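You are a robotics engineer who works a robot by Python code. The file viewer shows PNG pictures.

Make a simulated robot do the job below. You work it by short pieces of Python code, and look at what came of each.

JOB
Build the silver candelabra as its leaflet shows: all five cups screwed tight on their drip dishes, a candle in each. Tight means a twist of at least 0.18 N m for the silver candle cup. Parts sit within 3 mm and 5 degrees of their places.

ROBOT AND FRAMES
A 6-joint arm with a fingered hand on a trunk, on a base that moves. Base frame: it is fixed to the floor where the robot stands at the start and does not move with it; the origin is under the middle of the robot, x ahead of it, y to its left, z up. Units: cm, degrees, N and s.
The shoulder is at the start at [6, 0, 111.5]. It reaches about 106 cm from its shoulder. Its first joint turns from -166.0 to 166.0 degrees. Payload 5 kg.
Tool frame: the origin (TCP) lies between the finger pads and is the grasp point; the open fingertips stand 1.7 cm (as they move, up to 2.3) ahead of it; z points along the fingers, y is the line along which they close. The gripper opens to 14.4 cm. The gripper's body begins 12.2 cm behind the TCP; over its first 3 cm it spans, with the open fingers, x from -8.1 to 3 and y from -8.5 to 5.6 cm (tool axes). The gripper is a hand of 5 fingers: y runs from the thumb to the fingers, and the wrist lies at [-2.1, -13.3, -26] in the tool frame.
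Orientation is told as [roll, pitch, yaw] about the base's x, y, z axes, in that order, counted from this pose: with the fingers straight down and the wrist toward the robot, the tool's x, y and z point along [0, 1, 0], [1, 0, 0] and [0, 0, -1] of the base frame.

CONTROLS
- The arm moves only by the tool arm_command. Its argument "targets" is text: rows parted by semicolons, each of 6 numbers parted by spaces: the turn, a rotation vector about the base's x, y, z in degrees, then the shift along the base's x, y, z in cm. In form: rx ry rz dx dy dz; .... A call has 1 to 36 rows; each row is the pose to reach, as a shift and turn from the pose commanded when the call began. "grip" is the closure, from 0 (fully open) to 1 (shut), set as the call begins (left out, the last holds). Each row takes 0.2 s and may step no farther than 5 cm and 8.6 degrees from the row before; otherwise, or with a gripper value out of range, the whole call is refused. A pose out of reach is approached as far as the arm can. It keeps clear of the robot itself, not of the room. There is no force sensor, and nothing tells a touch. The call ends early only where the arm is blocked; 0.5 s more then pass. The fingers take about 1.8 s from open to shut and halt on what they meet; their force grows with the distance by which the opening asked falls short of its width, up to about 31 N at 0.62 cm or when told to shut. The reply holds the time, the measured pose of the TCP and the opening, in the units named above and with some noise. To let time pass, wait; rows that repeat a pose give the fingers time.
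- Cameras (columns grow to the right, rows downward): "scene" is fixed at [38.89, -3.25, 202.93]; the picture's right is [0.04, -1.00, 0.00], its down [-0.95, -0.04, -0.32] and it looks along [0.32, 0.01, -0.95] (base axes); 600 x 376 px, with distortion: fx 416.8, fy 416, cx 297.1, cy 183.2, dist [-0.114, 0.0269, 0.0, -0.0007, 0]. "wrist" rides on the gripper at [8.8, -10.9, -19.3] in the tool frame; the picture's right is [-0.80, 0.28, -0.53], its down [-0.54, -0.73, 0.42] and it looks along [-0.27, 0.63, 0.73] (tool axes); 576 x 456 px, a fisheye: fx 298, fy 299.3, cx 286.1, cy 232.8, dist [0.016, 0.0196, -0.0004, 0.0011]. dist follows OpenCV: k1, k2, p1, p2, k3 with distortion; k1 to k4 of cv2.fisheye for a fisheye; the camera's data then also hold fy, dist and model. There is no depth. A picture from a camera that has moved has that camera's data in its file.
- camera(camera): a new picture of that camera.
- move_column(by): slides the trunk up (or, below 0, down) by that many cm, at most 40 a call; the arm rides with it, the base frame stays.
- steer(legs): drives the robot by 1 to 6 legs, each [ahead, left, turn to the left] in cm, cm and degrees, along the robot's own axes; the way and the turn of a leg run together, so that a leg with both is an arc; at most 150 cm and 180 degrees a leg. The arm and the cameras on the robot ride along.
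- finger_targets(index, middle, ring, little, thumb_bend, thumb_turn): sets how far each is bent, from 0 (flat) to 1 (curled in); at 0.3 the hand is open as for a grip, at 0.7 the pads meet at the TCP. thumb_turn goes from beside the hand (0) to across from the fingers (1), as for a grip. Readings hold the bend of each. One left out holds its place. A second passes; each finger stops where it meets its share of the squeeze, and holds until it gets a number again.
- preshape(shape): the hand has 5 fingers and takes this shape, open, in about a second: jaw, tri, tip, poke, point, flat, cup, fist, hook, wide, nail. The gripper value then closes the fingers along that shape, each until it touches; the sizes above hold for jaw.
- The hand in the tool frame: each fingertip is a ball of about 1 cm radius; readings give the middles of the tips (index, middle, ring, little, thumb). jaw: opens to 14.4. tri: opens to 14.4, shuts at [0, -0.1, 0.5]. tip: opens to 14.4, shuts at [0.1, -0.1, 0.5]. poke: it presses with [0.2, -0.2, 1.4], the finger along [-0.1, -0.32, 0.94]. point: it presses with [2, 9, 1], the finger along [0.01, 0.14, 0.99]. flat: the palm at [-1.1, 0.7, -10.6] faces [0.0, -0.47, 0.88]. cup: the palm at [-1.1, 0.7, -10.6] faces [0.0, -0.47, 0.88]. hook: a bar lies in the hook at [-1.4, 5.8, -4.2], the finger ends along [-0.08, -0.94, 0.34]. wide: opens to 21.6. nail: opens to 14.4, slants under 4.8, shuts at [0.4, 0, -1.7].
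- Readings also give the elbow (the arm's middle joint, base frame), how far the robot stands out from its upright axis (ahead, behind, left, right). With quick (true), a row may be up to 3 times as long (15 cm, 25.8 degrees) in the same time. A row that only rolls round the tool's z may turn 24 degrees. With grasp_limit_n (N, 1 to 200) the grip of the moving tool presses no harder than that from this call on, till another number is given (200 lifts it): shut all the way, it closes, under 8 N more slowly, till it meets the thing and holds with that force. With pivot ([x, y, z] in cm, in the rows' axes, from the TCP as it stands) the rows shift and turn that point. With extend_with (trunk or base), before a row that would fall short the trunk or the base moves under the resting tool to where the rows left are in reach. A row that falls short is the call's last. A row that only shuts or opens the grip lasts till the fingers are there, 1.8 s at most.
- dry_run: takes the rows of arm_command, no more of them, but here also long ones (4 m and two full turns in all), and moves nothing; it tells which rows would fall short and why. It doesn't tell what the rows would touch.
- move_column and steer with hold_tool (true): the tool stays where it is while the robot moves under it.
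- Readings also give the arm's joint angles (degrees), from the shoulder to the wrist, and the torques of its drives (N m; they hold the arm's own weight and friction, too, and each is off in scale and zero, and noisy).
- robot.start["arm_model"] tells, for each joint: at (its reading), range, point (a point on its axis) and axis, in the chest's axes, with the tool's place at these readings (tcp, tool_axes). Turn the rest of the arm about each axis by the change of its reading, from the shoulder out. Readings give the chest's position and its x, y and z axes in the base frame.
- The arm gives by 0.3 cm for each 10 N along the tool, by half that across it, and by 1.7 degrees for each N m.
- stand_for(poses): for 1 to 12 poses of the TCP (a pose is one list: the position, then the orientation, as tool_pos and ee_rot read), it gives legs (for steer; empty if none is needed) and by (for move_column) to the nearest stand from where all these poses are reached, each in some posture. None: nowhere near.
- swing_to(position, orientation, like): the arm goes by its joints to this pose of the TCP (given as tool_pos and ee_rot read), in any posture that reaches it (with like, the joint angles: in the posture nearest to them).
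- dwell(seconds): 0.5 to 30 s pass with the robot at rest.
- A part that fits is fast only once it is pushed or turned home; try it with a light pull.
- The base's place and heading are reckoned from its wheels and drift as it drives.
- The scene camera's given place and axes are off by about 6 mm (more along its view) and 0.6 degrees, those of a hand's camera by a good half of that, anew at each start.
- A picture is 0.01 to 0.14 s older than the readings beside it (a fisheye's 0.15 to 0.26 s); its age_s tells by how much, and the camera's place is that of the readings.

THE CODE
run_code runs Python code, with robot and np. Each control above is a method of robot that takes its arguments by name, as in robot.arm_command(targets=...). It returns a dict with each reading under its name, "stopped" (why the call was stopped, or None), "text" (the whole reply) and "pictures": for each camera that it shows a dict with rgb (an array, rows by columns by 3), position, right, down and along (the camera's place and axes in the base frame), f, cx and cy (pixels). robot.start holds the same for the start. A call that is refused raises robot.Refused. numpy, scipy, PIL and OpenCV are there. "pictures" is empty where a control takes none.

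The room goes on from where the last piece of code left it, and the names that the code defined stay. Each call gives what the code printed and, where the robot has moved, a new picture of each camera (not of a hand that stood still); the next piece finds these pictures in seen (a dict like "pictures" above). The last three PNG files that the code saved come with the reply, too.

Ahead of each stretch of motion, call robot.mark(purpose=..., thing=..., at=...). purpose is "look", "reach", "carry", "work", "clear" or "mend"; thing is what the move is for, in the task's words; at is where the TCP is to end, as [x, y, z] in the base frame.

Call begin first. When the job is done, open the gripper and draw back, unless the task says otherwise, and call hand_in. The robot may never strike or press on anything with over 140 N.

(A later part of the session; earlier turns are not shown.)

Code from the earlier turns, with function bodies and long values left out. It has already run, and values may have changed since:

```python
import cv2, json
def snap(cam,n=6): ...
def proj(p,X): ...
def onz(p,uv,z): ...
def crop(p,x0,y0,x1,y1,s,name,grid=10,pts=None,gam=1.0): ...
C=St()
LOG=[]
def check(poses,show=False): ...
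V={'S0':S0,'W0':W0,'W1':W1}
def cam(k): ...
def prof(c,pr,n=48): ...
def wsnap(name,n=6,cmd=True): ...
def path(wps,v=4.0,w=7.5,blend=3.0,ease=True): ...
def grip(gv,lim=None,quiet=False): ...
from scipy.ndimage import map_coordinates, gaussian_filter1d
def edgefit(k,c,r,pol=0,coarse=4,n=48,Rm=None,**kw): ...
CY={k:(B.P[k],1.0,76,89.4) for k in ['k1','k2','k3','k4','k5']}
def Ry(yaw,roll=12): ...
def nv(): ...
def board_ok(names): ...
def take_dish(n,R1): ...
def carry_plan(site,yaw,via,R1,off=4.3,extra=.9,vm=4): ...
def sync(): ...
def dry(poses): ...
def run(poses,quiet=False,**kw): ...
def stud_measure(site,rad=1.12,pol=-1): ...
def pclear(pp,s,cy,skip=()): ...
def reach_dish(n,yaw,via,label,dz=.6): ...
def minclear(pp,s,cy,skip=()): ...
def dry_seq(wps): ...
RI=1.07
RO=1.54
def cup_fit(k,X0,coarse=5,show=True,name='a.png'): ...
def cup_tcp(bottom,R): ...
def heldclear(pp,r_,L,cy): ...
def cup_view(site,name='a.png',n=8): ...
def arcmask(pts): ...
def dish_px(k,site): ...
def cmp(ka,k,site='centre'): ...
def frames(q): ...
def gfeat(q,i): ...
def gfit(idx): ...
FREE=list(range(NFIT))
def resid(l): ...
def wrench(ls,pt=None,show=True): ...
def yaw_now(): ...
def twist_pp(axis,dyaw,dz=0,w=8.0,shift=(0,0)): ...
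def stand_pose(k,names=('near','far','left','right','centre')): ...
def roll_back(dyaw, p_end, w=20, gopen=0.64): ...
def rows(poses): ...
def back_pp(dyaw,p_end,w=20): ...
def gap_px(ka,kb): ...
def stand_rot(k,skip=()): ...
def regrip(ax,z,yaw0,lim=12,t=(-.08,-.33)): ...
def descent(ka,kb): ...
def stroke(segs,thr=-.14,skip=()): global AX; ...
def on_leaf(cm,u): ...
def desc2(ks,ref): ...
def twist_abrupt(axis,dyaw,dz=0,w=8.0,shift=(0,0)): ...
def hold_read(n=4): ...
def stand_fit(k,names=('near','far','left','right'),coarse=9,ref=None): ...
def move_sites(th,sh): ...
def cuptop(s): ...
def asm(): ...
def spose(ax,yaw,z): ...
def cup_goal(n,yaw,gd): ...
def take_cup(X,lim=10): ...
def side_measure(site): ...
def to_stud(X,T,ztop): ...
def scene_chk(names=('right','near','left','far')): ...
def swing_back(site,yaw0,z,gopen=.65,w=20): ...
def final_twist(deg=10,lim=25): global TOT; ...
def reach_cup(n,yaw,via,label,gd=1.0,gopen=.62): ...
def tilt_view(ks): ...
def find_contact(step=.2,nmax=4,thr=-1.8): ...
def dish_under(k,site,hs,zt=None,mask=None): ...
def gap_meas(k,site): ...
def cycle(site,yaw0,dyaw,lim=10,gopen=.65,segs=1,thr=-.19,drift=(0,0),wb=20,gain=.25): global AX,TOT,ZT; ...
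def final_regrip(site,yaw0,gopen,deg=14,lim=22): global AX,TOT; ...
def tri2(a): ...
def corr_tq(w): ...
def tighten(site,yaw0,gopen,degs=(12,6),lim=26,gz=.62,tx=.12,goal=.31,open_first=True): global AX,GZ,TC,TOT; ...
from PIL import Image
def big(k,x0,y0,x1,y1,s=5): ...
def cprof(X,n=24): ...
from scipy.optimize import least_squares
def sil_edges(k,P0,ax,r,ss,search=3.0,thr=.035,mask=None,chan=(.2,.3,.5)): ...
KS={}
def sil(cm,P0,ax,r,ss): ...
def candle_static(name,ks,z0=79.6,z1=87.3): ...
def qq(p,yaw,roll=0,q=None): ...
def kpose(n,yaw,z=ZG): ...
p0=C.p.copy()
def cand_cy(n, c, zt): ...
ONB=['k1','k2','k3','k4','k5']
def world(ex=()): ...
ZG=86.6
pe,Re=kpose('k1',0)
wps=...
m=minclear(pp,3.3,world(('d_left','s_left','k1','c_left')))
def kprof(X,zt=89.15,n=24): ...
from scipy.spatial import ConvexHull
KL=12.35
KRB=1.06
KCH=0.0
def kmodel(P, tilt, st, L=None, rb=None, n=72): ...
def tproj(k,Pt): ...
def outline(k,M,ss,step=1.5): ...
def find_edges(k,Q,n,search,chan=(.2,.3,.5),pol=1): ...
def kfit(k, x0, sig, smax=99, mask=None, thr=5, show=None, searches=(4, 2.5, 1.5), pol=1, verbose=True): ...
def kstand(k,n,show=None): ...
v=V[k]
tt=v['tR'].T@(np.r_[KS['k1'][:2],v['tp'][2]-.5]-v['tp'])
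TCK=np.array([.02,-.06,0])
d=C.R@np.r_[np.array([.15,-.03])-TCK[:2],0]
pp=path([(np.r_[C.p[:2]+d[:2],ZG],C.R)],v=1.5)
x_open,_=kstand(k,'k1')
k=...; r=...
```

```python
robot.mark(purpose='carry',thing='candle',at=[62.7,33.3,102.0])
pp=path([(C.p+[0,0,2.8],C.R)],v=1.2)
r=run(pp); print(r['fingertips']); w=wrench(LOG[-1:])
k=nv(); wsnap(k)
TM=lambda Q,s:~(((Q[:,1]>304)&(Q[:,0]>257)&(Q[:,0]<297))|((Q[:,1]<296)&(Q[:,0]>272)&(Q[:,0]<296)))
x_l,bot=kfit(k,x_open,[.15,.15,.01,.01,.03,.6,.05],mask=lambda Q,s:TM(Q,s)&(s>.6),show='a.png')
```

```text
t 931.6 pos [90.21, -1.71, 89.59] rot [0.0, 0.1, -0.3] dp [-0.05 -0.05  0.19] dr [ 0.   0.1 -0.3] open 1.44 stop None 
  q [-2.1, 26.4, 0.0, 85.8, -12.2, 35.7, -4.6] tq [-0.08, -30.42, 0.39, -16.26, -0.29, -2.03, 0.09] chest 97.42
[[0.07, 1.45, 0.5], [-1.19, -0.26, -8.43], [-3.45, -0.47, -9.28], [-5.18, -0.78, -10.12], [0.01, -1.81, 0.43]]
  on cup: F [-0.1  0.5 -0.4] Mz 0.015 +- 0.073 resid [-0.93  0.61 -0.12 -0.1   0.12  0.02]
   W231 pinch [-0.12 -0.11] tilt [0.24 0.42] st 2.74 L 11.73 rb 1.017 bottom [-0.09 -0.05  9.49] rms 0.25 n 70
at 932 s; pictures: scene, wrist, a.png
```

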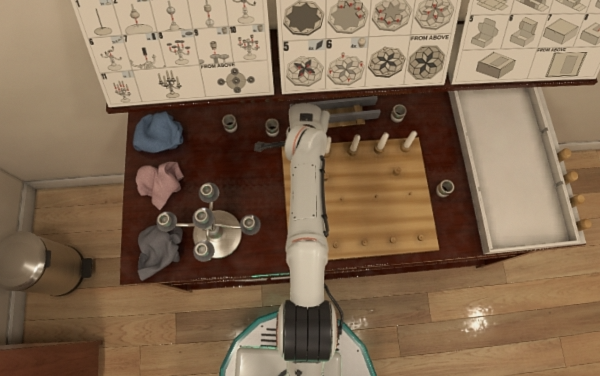

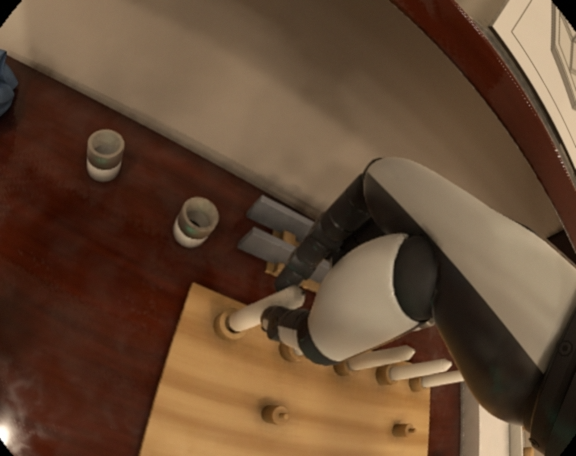

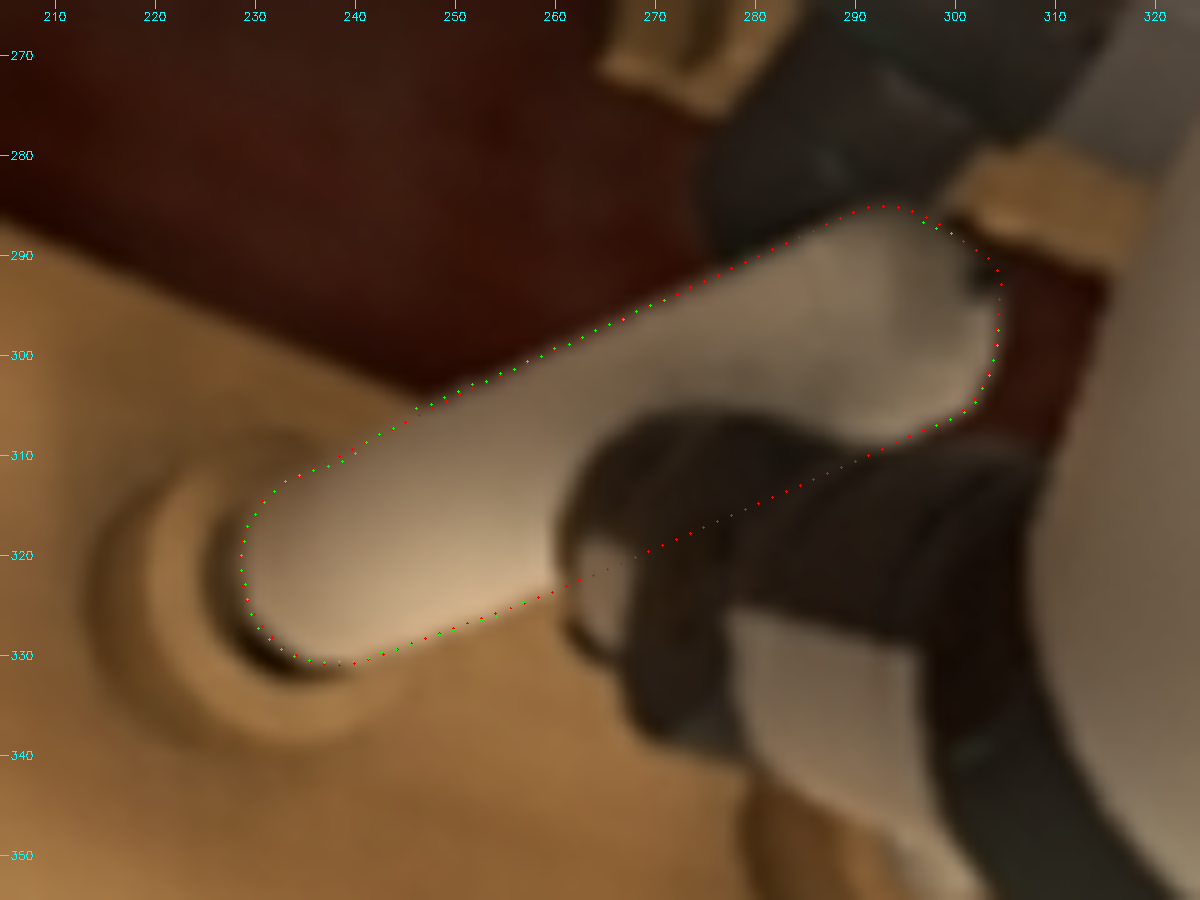

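```python
KB=np.array([-.15,0,10.1])
def kclear(pp,cy):
    o=[]
    for i,(p,R) in enumerate(pp):
        X=p+R@KB
        for n,(c,r,z0,z1) in cy.items():
            dr=np.hypot(*(X[:2]-c[:2]))-r-1.06; dz=max(z0-(X[2]+12.7),X[2]-z1)
            o.append((round(float(np.hypot(dr,dz) if dr>0 and dz>0 else max(dr,dz)),2),n,i))
    return sorted(o)[:5]
ONB.remove('k1')
CY['j1']=(np.array([98.6,7.2,0]),2.5,75,82); CY['j2']=(np.array([99.4,21,0]),2.5,75,82)
R0=Ry(0,0); ct=cuptop('left'); tgt=ct-R0@KB
wps=[(C.p+[-3,.8,.8],R0),((81,9,96),R0),((77,26,104),R0),(tgt+[7,0,1.1],R0),(tgt+[3,0,.8],R0)]
pp=path(wps,v=[2.5,4,4,3.2,2],blend=2.5)
print(len(pp),check(pp,True),dry(pp)); print(minclear(pp,1.7,world())); print(kclear(pp,world()))
```

```text
check: rows 19 max step 4.7 end [-47.   9.   0.  87. -50.  71.  38.] min|J6| 35.0 ok
19 True (True, 'every row is in reach')
[(2.58, 'ledge', 13, 0), (2.85, 'ledge', 13, 2), (3.02, 'ledge', 13, 3), (3.13, 'ledge', 13, 1)]
[(0.84, 'c_left', 17), (0.84, 'c_left', 18), (0.88, 'c_left', 16), (1.14, 'c_left', 15), (2.06, 'c_left', 14)]
at 932 s; pictures: scene, wrist
```

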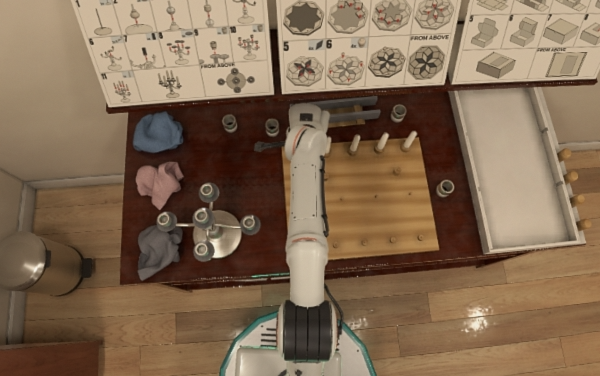

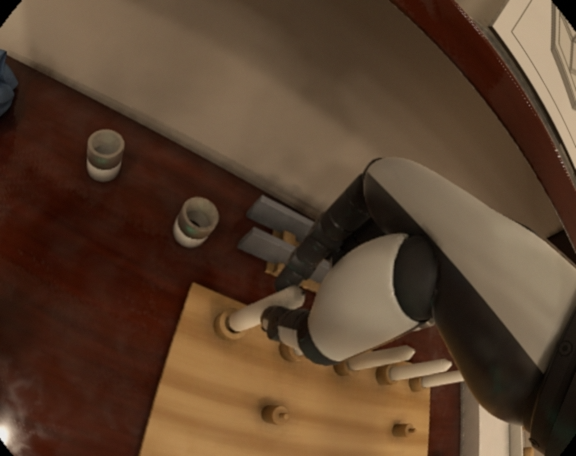

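```python
r=run(pp); FREE.append(len(LOG)-1); w=wrench(LOG[-1:])
k=nv(); wsnap(k); KRB=1.02; KL=12.0
x_l,bot=kfit(k,np.r_[x_l[:5],KL,KRB],[.15,.15,.02,.02,.02,1e-3,1e-3],mask=lambda Q,s:TM(Q,s)&(s>.6),show='a.png')
X,f=cup_fit(k,cuptop('left'),coarse=5,name='b.png'); print(V[k]['raw'])
```

```text
t 935.5 pos [65.55, 33.48, 105.31] rot [-0.1, 0.0, -0.3] dp [-0.1  -0.02  0.23] dr [-0.1  0.  -0.3] open 1.44 stop None 
  q [-47.6, 9.0, 0.0, 87.2, -50.7, 71.6, 38.0] tq [1.64, -23.53, 0.34, -15.94, -1.9, -1.66, 0.03] chest 97.55
  on cup: F [ 0.  -0.3 -0.6] Mz 0.027 +- 0.061 resid [ 0.78  0.23  0.29  0.12  0.06 -0.04]
   W232 pinch [-0.13 -0.1 ] tilt [0.14 0.84] st 2.76 L 12.00 rb 1.021 bottom [-0.1   0.03  9.74] rms 0.29 n 72
W232 cup px [223.56 347.78] [ 1.06  0.2  48.  ] X [62.71 33.24 94.18] vs [ 0.06 -0.11  0.  ] tool [-0.25 -2.89 11.  ]
(array([ 65.55,  33.48, 105.31]), array([ 65.55028608,  33.50722786, 105.16661411]), array([ 65.65,  33.5 , 105.08]))
at 936 s; pictures: scene, wrist, a.png, b.png
```

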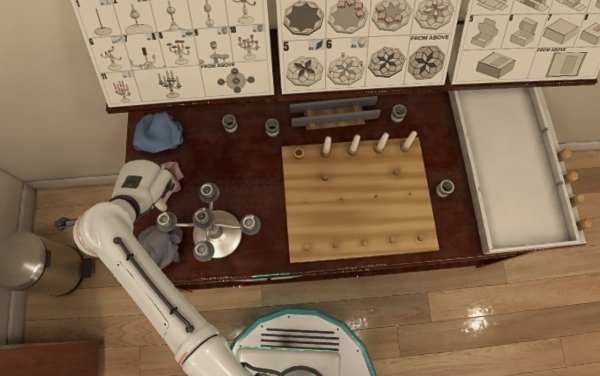

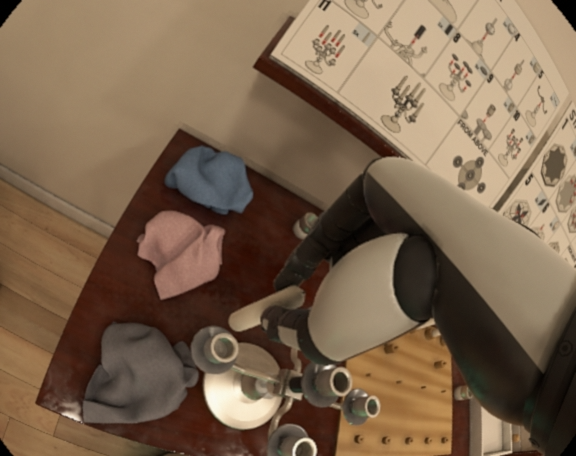

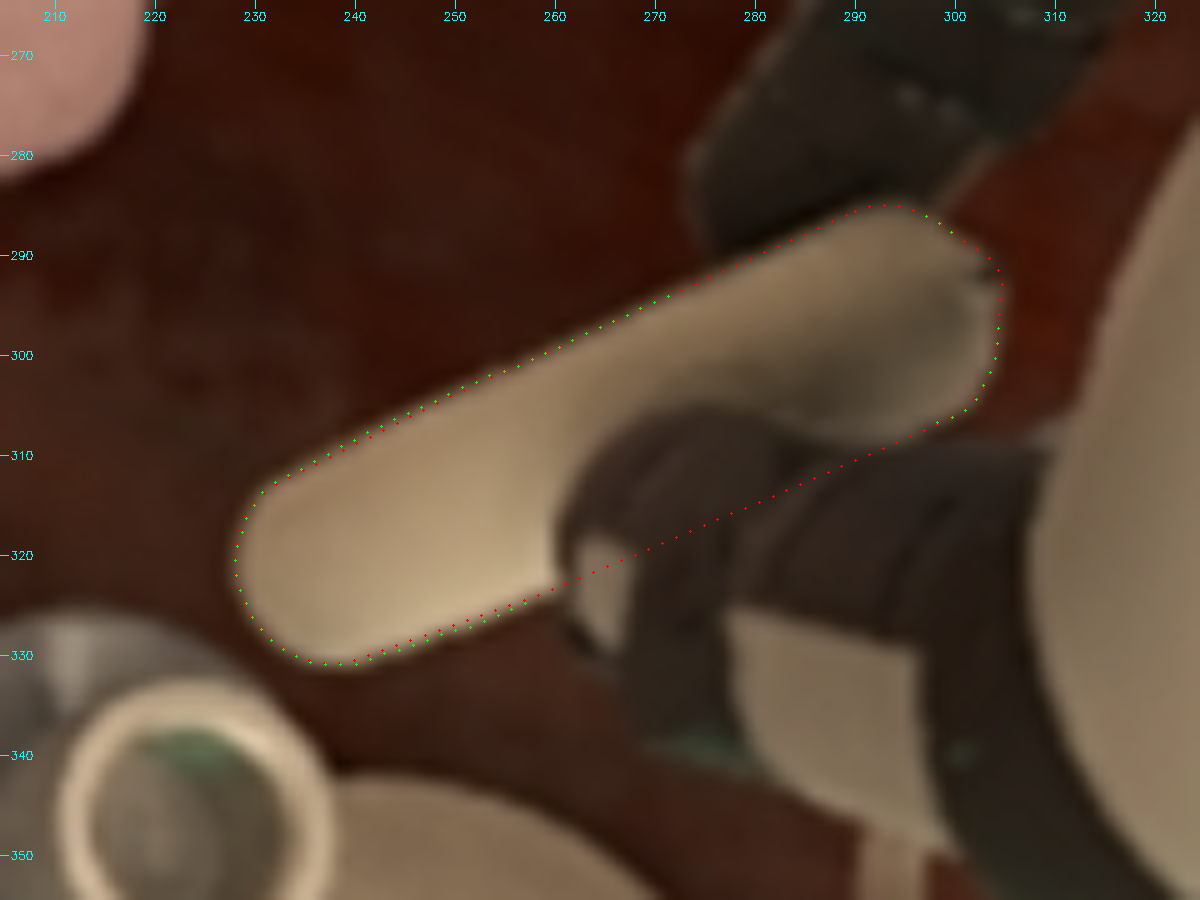

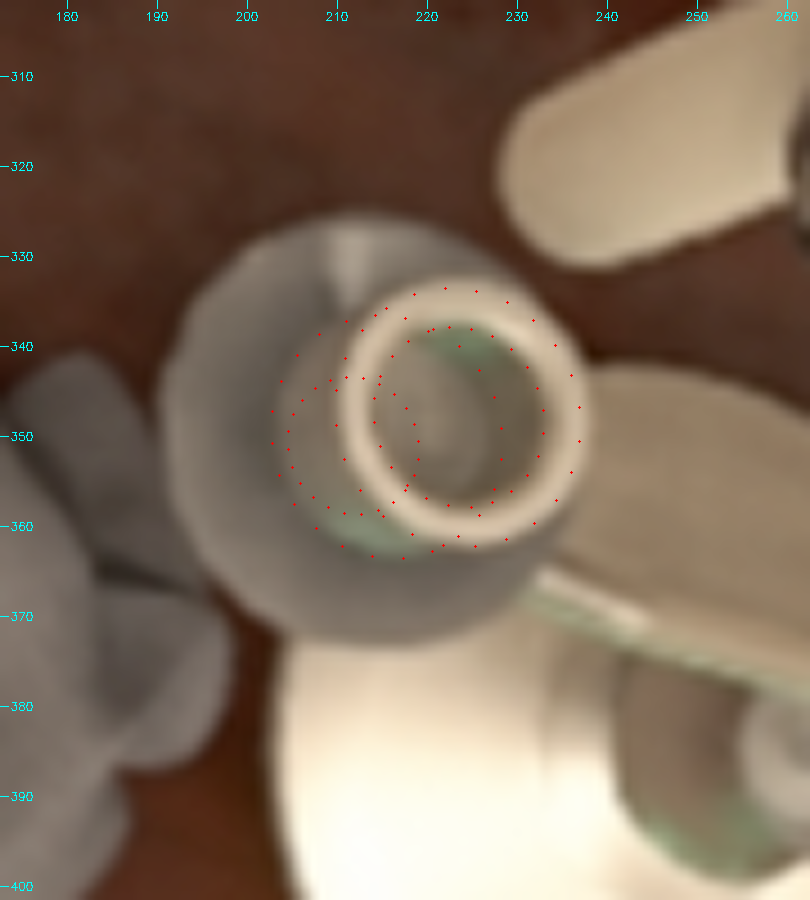

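```python
x_l,bot=kfit(k,np.r_[x_l[:5],12.0,1.05],[.15,.15,.02,.02,.02,1e-3,.05],mask=lambda Q,s:TM(Q,s)&(s>.6))
t=V[k]['tR'].T@(X-V[k]['tp'])
d=C.R@np.r_[t[:2]-bot[:2],0]; print(d)
dz=-(t[2]-10.1)+.25
pp=path([(C.p+d*.8+[0,0,dz*.3],C.R),(C.p+d+[0,0,dz],C.R)],v=[1.5,1.0],blend=.6)
r=run(pp); FREE.append(len(LOG)-1); w=wrench(LOG[-1:])
def cup_ring(k,site,show=None,zt=None):
    # outer rim of the cup with the candle in front of it
    v=V[k]; X0=cuptop(site); cm=cam(k)
    M,ss,ax=kmodel(np.r_[x_l[:2],.5],x_l[2:4],x_l[4],x_l[5],x_l[6]); u=tproj(k,M); hull=u[ConvexHull(u).vertices].astype(np.float32)
    def mk(p): return np.array([cv2.pointPolygonTest(hull,(float(a),float(b)),True)<-2.0 and a<257 for a,b in p],float)
    f=edgefit(k,X0,RO,-1,coarse=3,n=72,mask=mk); X=onz(cm,f[0],X0[2]); t=v['tR'].T@(X-v['tp'])
    print('  ',k,'cup px',f[0].round(2),np.round(f[1:],2),'X',X.round(2),'tool',t.round(2))
    if show: crop(v,205,290,275,355,14,show,pts=proj(cm,prof(X,[(RI,0),(RO,0)],36)),grid=10,gam=.85)
    return X,t
k0=k; cup_ring(k0,'left')
k=nv(); wsnap(k); X2,t2=cup_ring(k,'left','a.png')
```

```text
W232 pinch [-0.13 -0.1 ] tilt [-0.14  1.07] st 2.77 L 12.00 rb 1.067 bottom [-0.15  0.07  9.73] rms 0.15 n 72
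[-2.96480228 -0.10146265  0.        ]
t 937.0 pos [62.5, 33.32, 104.65] rot [-0.1, 0.0, -0.3] dp [-0.19 -0.08  0.22] dr [-0.1  0.  -0.3] open 1.44 stop None 
  q [-50.1, 5.5, 0.0, 92.2, -52.0, 71.5, 41.3] tq [0.85, -21.66, -0.09, -16.17, -1.97, -1.56, 0.07] chest 97.55
  on cup: F [-0.2  0.1 -0.4] Mz -0.015 +- 0.061 resid [-0.01  0.48 -0.05  0.12  0.09 -0.  ]
   W232 cup px [224.46 347.11] [ 1.02  0.12 72.  ] X [62.82 33.18 94.18] tool [-0.31 -2.78 11.  ]
   W233 cup px [235.45 320.6 ] [ 1.02  0.17 47.  ] X [62.83 33.23 94.18] tool [-0.12  0.26 10.37]
at 937 s; pictures: scene, wrist, a.png
```

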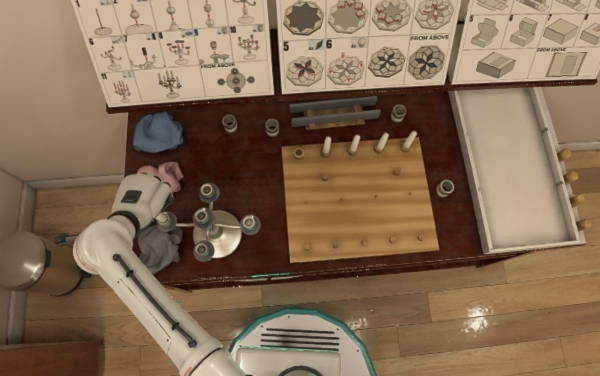

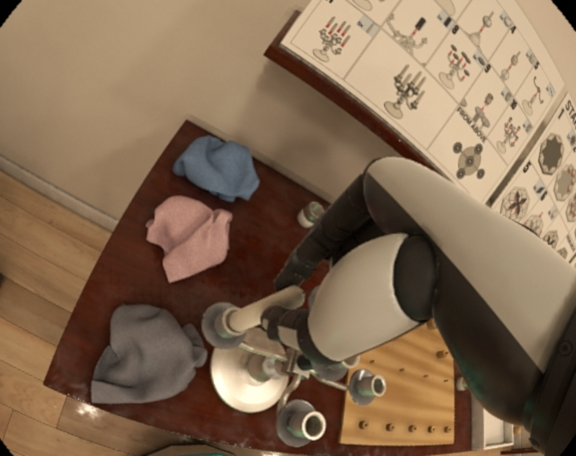

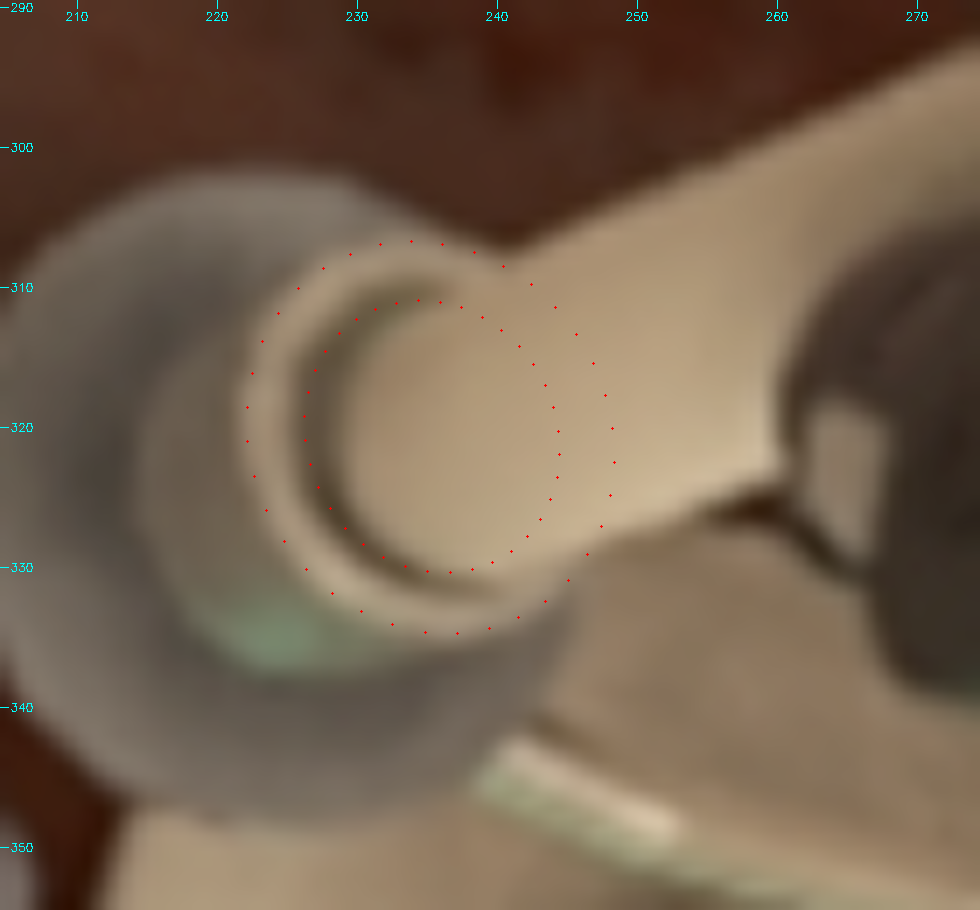

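```python
pp=path([(C.p+[.09,.02,-.3],C.R),(C.p+[.09,.02,-1.1],C.R)],v=.5,blend=.2)
r=run(pp); w=wrench(LOG[-1:])
k=nv(); wsnap(k); X2,t2=cup_ring(k,'left','a.png')
TM2=lambda Q,s:TM(Q,s)&(s>.6)&(Q[:,0]>249)
kfit(k,x_l,[.15,.15,.01,.01,.1,1e-3,1e-3],mask=TM2);
```

```text
t 938.6 pos [62.74, 33.33, 103.43] rot [-0.1, 0.1, -0.3] dp [-0.04 -0.09  0.1 ] dr [-0.1  0.1 -0.3] open 1.44 stop None 
  q [-49.9, 5.8, 0.0, 93.5, -51.9, 69.8, 42.7] tq [0.11, -22.3, 0.06, -16.06, -2.16, -1.63, 0.15] chest 97.55
  on cup: F [0.  0.3 0.2] Mz -0.064 +- 0.061 resid [-0.75 -0.07  0.01 -0.08 -0.02  0.08]
   W234 cup px [239.58 320.06] [ 1.01  0.14 48.  ] X [62.82 33.17 94.18] tool [-0.15  0.09  9.2 ]
   W234 pinch [-0.1  -0.13] tilt [0.08 1.  ] st 2.82 L 12.00 rb 1.067 bottom [-0.09  0.03  9.68] rms 0.11 n 36
at 939 s; pictures: scene, wrist, a.png
```

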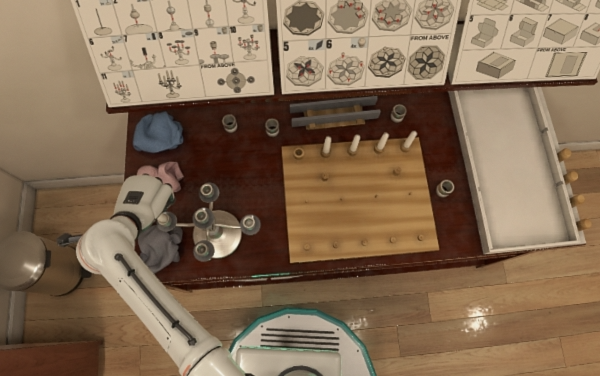

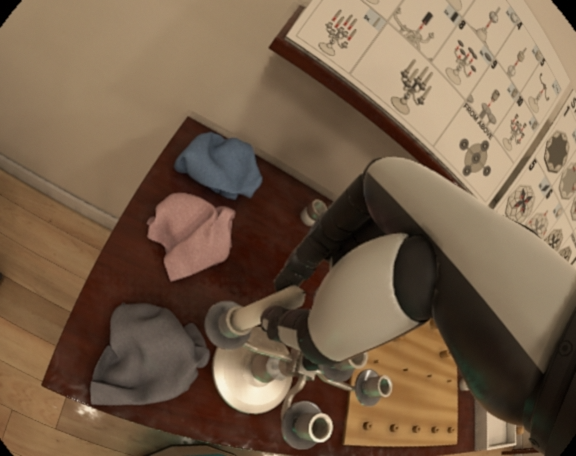

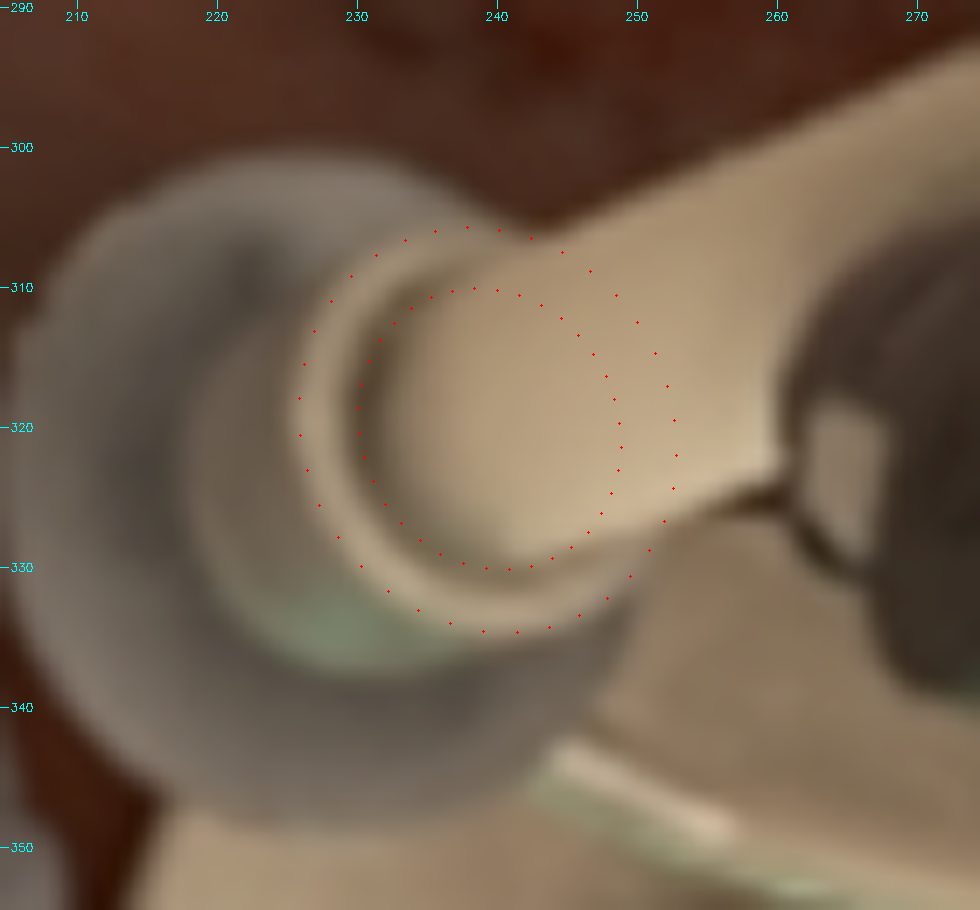

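```python
def sink(steps,thr=-4):
    for s in steps:
        r=run(path([(C.p+[0,0,-s],C.R)],v=.6,ease=2),quiet=True); w=wrench(LOG[-1:],show=False)
        print('  z %.2f (%.2f)'%(C.p[2],r['tool_pos'][2]),'F',w[:3].round(1),r['fingertips'][0],r['fingertips'][4])
        if w[2]<thr: break
    return w
w=sink([.8,.3,.3,.25])
k=nv(); wsnap(k); X2,t2=cup_ring(k,'left','a.png'); kfit(k,x_l,[.15,.15,.01,.01,.2,1e-3,1e-3],mask=lambda Q,s:TM(Q,s)&(s>.6)&(Q[:,0]>254));
```

```text
z 102.53 (102.63) F [ 0.6  0.3 -0.5] [0.07, 1.45, 0.5] [0.01, -1.81, 0.43]
  z 102.23 (102.38) F [-0.7 -0.9  0.8] [0.07, 1.45, 0.5] [0.01, -1.81, 0.43]
  z 101.93 (102.14) F [-0.3 -0.4 -1.7] [0.07, 1.45, 0.5] [0.01, -1.81, 0.43]
  z 101.68 (102.09) F [-0.7  0.5 -5.3] [0.11, 1.61, 0.44] [-0.09, -1.8, 0.22]
   W235 cup px [245.47 317.39] [ 1.01  0.1  29.  ] X [62.77 33.25 94.18] tool [-0.15  0.08  7.73]
   W235 pinch [-0.14 -0.09] tilt [0.03 1.14] st 2.82 L 12.00 rb 1.067 bottom [-0.13  0.09  9.67] rms 0.17 n 30
at 942 s; pictures: scene, wrist, a.png
```

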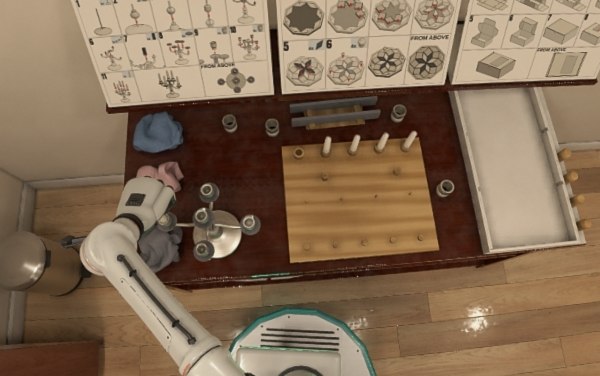

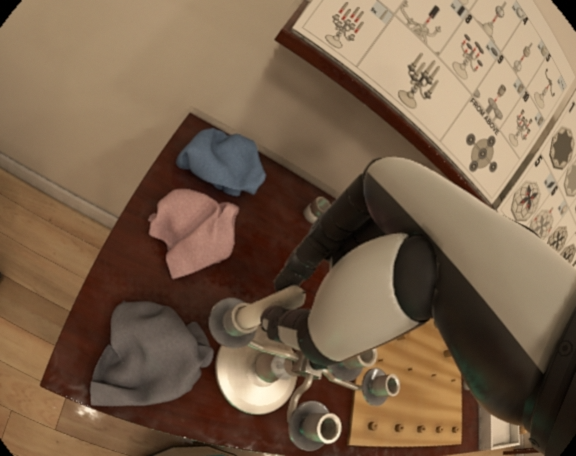

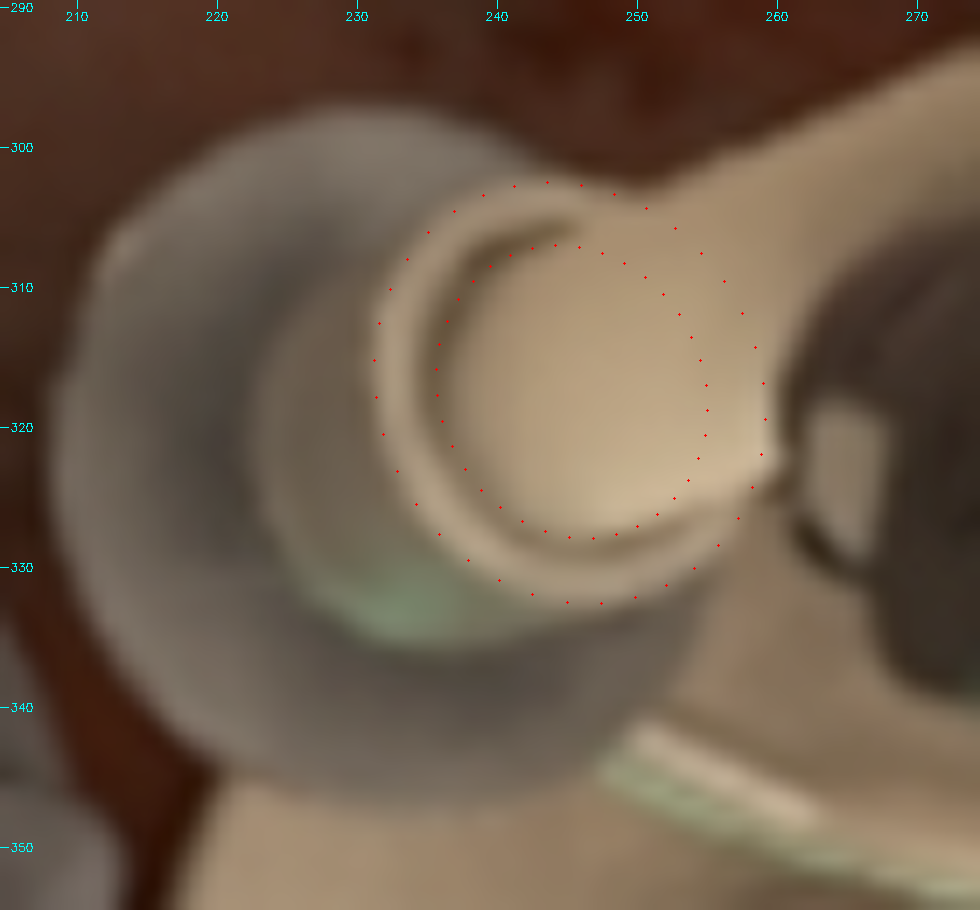

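```python
ims=[]
Xc=np.array([62.80,33.19,94.18])
ims.append(crop(V['W232'],205,328,245,368,15,None,grid=10,gam=.8))
ims.append(crop(V['W232'],205,328,245,368,15,None,grid=10,gam=.8,pts=proj(cam('W232'),prof(Xc,[(1.2,0),(1.1,-2.2)],36))))
v=V['W232']; u=proj(cam('W232'),cuptop('near'))[0]; print(u, proj(cam('W232'),cuptop('centre')))
top=np.hstack(ims)
# holder floor
u=proj(cam('W231'),np.r_[KS['k1'][:2],78.6])[0]
p=snap('scene',12)
b1=crop(p,280,133,320,173,15,None,grid=10)
a=V['W232']['rgbf'][328:368,205:245].mean(2); a=np.clip((a-70)*3.2,0,255).astype(np.uint8); b2=cv2.resize(np.dstack([a]*3),None,fx=15,fy=15,interpolation=cv2.INTER_CUBIC)
Image.fromarray(np.vstack([top,np.hstack([b2,b1])])).save('a.png')
print(V['W232']['rgbf'][349,208:240].mean(1).round())
for d in (1.6,1.8,2.0,2.2,2.4,2.6):
    P=proj(cam('W232'),prof(Xc,[(1.1,-d)],90)); print(d,P[:,0].max().round(2))
```

```text
[305.66139849 451.7317266 ] [[341.02743434 381.66178831]]
[ 86.  88. 105. 144. 172. 159. 112.  99. 100.  98.  97. 100. 105. 102.
  97.  91.  86.  85.  81.  72.  70.  70.  68.  67.  71.  90. 114. 140.
 164. 163. 135. 113.]
1.6 228.32
1.8 227.66
2.0 227.0
2.2 226.36
2.4 225.71
2.6 225.08
at 942 s; pictures: a.png
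```

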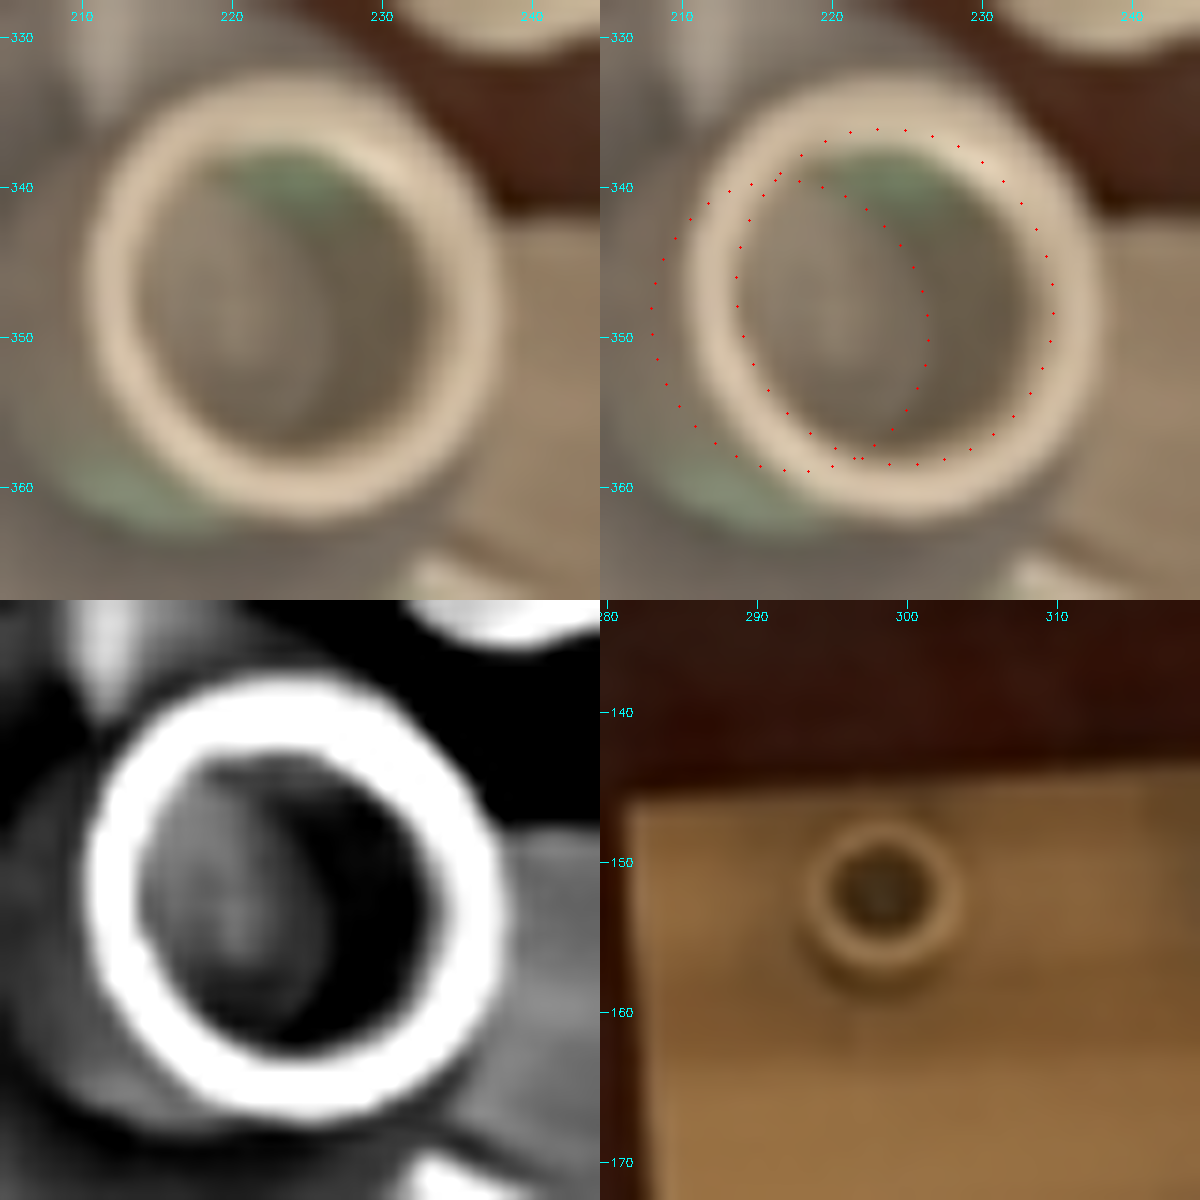

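```python
robot.mark(purpose='work',thing='candle',at=[float(x) for x in C.p-[0,0,.35]])
w=sink([.35],thr=-30)
k=nv(); wsnap(k); X2,t2=cup_ring(k,'left','a.png'); kfit(k,x_l,[.05,.05,.01,.01,.3,1e-3,1e-3],mask=lambda Q,s:TM(Q,s)&(s>.6)&(Q[:,0]>254));
a=big('W235',215,270,325,350,6); b=big(k,215,270,325,350,6); im=Image.new('RGB',(1320,480)); im.paste(a,(0,0)); im.paste(b,(660,0)); im.save('a.png')
```

```text
z 101.33 (102.11) F [-0.5  0.5 -9.2] [0.11, 1.61, 0.44] [-0.09, -1.8, 0.22]
   W236 cup px [245.68 318.14] [ 1.01  0.21 28.  ] X [62.81 33.32 94.18] tool [-0.17 -0.01  7.63]
   W236 pinch [-0.11 -0.07] tilt [-0.56  0.69] st 2.97 L 12.00 rb 1.067 bottom [-0.2   0.03  9.53] rms 0.06 n 29
at 943 s; pictures: scene, wrist, a.png
```

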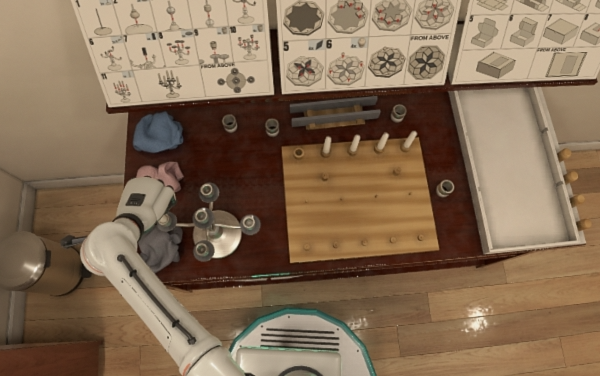

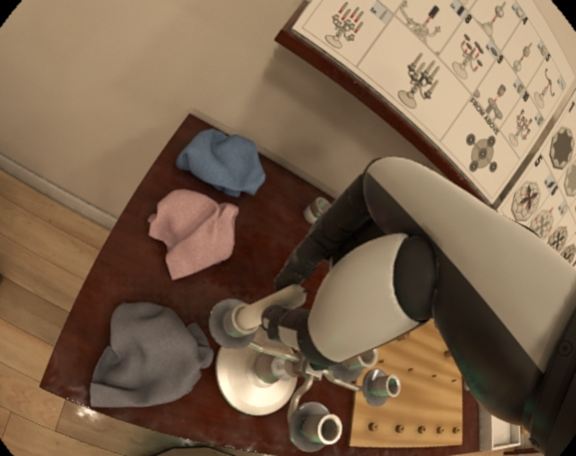

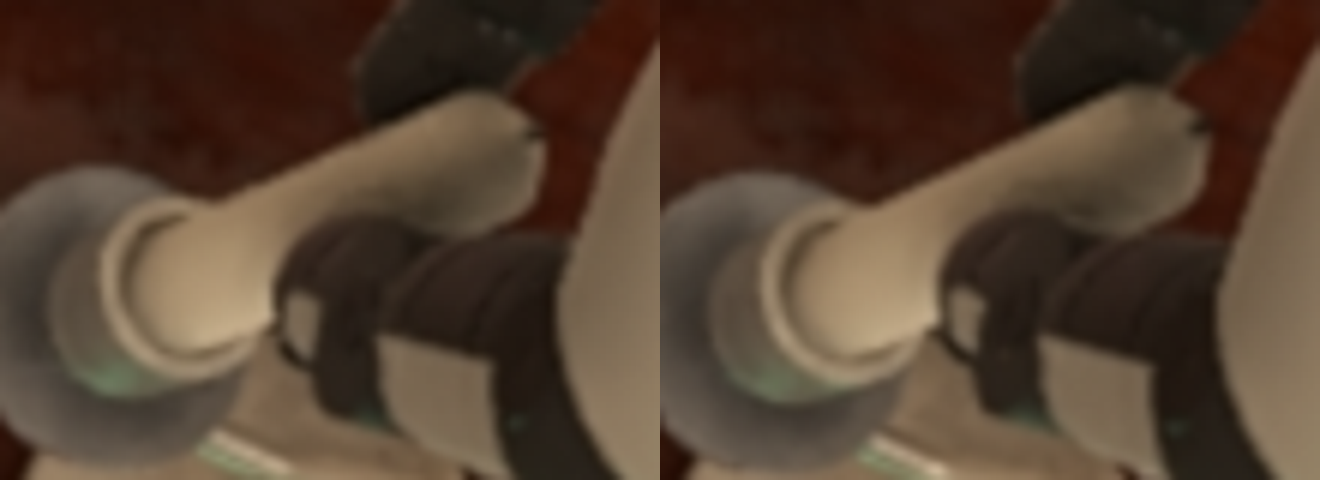

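```python
print([ (l['tool_pos'],l['ee_rot']) for l in LOG[-5:]])
pp=path([(C.p+[0,0,-.45],C.R)],v=.6,ease=2)
r=run([(C.p.copy(),C.R.copy())]+pp,grip=1.0,grasp_limit_n=16); w=wrench(LOG[-1:]); print(r['fingertips'])
k=nv(); wsnap(k); X2,t2=cup_ring(k,'left'); kfit(k,x_l,[.05,.05,.01,.01,.3,1e-3,1e-3],mask=lambda Q,s:TM(Q,s)&(s>.6)&(Q[:,0]>254));
a=big('W236',215,270,325,350,6); b=big(k,215,270,325,350,6); im=Image.new('RGB',(1320,480)); im.paste(a,(0,0)); im.paste(b,(660,0)); im.save('a.png')
```

```text
[([62.78, 33.46, 102.63], [-0.1, 0.1, -0.3]), ([62.66, 33.37, 102.38], [-0.1, 0.1, -0.3]), ([62.66, 33.49, 102.14], [0.0, 0.0, -0.3]), ([62.66, 33.51, 102.09], [0.0, -0.2, -0.3]), ([62.86, 33.6, 102.11], [0.1, -0.3, -0.3])]
t 943.5 pos [62.85, 33.48, 102.06] rot [0.2, -0.5, -0.3] dp [0.07 0.06 1.18] dr [ 0.2 -0.5 -0.3] open 1.57 stop None 
  q [-50.0, 5.9, 0.0, 95.6, -52.1, 67.1, 45.4] tq [0.96, -13.12, 0.26, -8.11, -0.66, -0.14, -0.11] chest 97.54
  on cup: F [ -0.4  -0.1 -15.4] Mz -0.047 +- 0.061 resid [ 0.1   9.1   7.89  1.42  1.43 -0.18]
[[0.1, 1.5, 0.44], [-1.19, -0.26, -8.43], [-3.45, -0.47, -9.28], [-5.18, -0.78, -10.12], [0.12, -1.72, 0.25]]
   W237 cup px [245.94 318.41] [ 1.01  0.2  26.  ] X [62.72 33.28 94.18] tool [-0.14 -0.1   7.44]
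   W237 pinch [-0.11 -0.08] tilt [-0.54  0.3 ] st 2.98 L 12.00 rb 1.067 bottom [-0.19 -0.03  9.52] rms 0.09 n 30
at 944 s; pictures: scene, wrist, a.png
```

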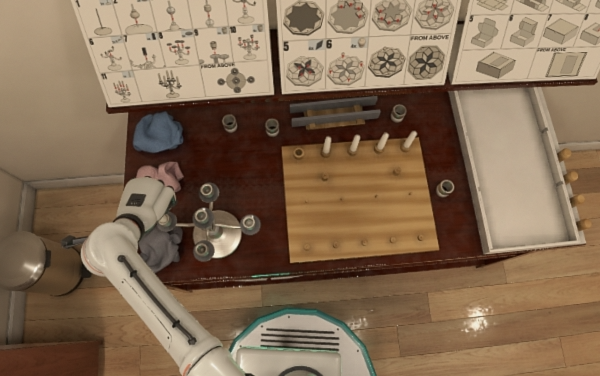

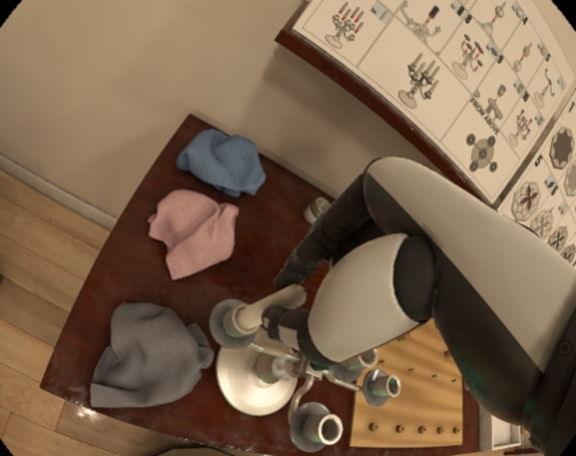

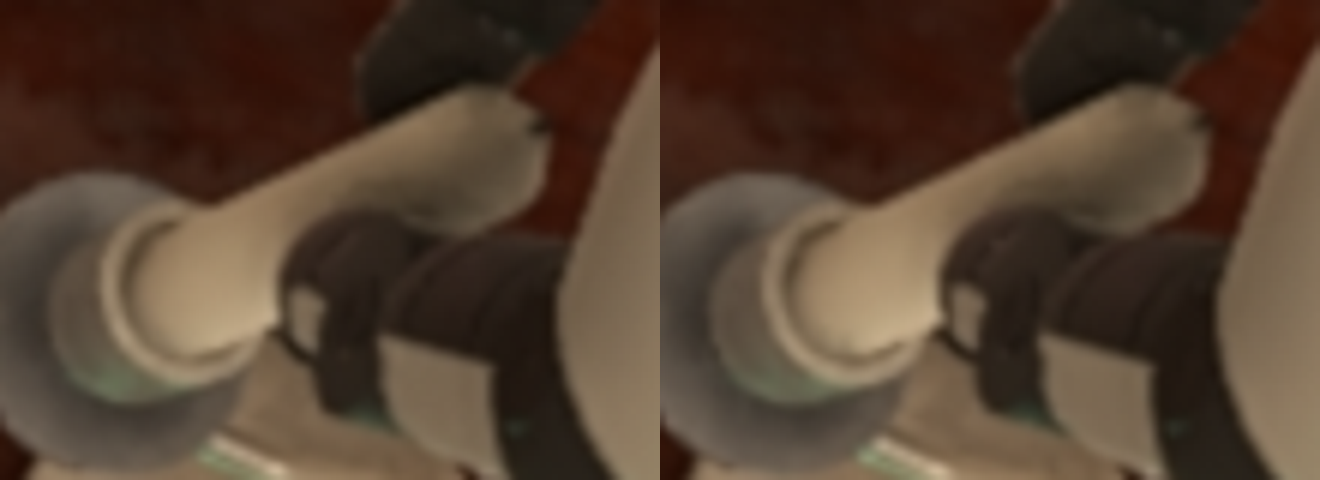

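```python
pp=path([(np.r_[C.p[:2],102.35],C.R)],v=.7)
r=run(pp); w=wrench(LOG[-1:]); print(r['fingertips'])
k=nv(); wsnap(k); X2,t2=cup_ring(k,'left'); kfit(k,x_l,[.05,.05,.01,.01,.3,1e-3,1e-3],mask=lambda Q,s:TM(Q,s)&(s>.6)&(Q[:,0]>254));
a=big('W237',215,270,325,350,6); b=big(k,215,270,325,350,6); im=Image.new('RGB',(1320,480)); im.paste(a,(0,0)); im.paste(b,(660,0)); im.save('a.png')
```

```text
t 945.0 pos [62.88, 33.43, 102.55] rot [-0.1, -0.1, -0.3] dp [0.1  0.01 0.2 ] dr [-0.1 -0.1 -0.3] open 1.47 stop None 
  q [-50.0, 6.0, 0.0, 94.6, -51.9, 68.5, 44.0] tq [0.49, -22.46, 0.11, -16.46, -1.91, -1.49, 0.06] chest 97.49
  on cup: F [-1.   0.1  0.7] Mz 0.001 +- 0.060 resid [-0.37 -0.19 -0.45  0.17  0.09 -0.01]
[[0.1, 1.5, 0.44], [-1.19, -0.26, -8.43], [-3.45, -0.47, -9.28], [-5.18, -0.78, -10.12], [0.12, -1.72, 0.25]]
   W238 cup px [243.68 318.59] [ 1.02  0.18 29.  ] X [62.9  33.17 94.18] tool [-0.21  0.1   8.29]
   W238 pinch [-0.11 -0.09] tilt [-0.46  0.62] st 2.93 L 12.00 rb 1.067 bottom [-0.18  0.01  9.57] rms 0.16 n 30
at 945 s; pictures: scene, wrist, a.png
```

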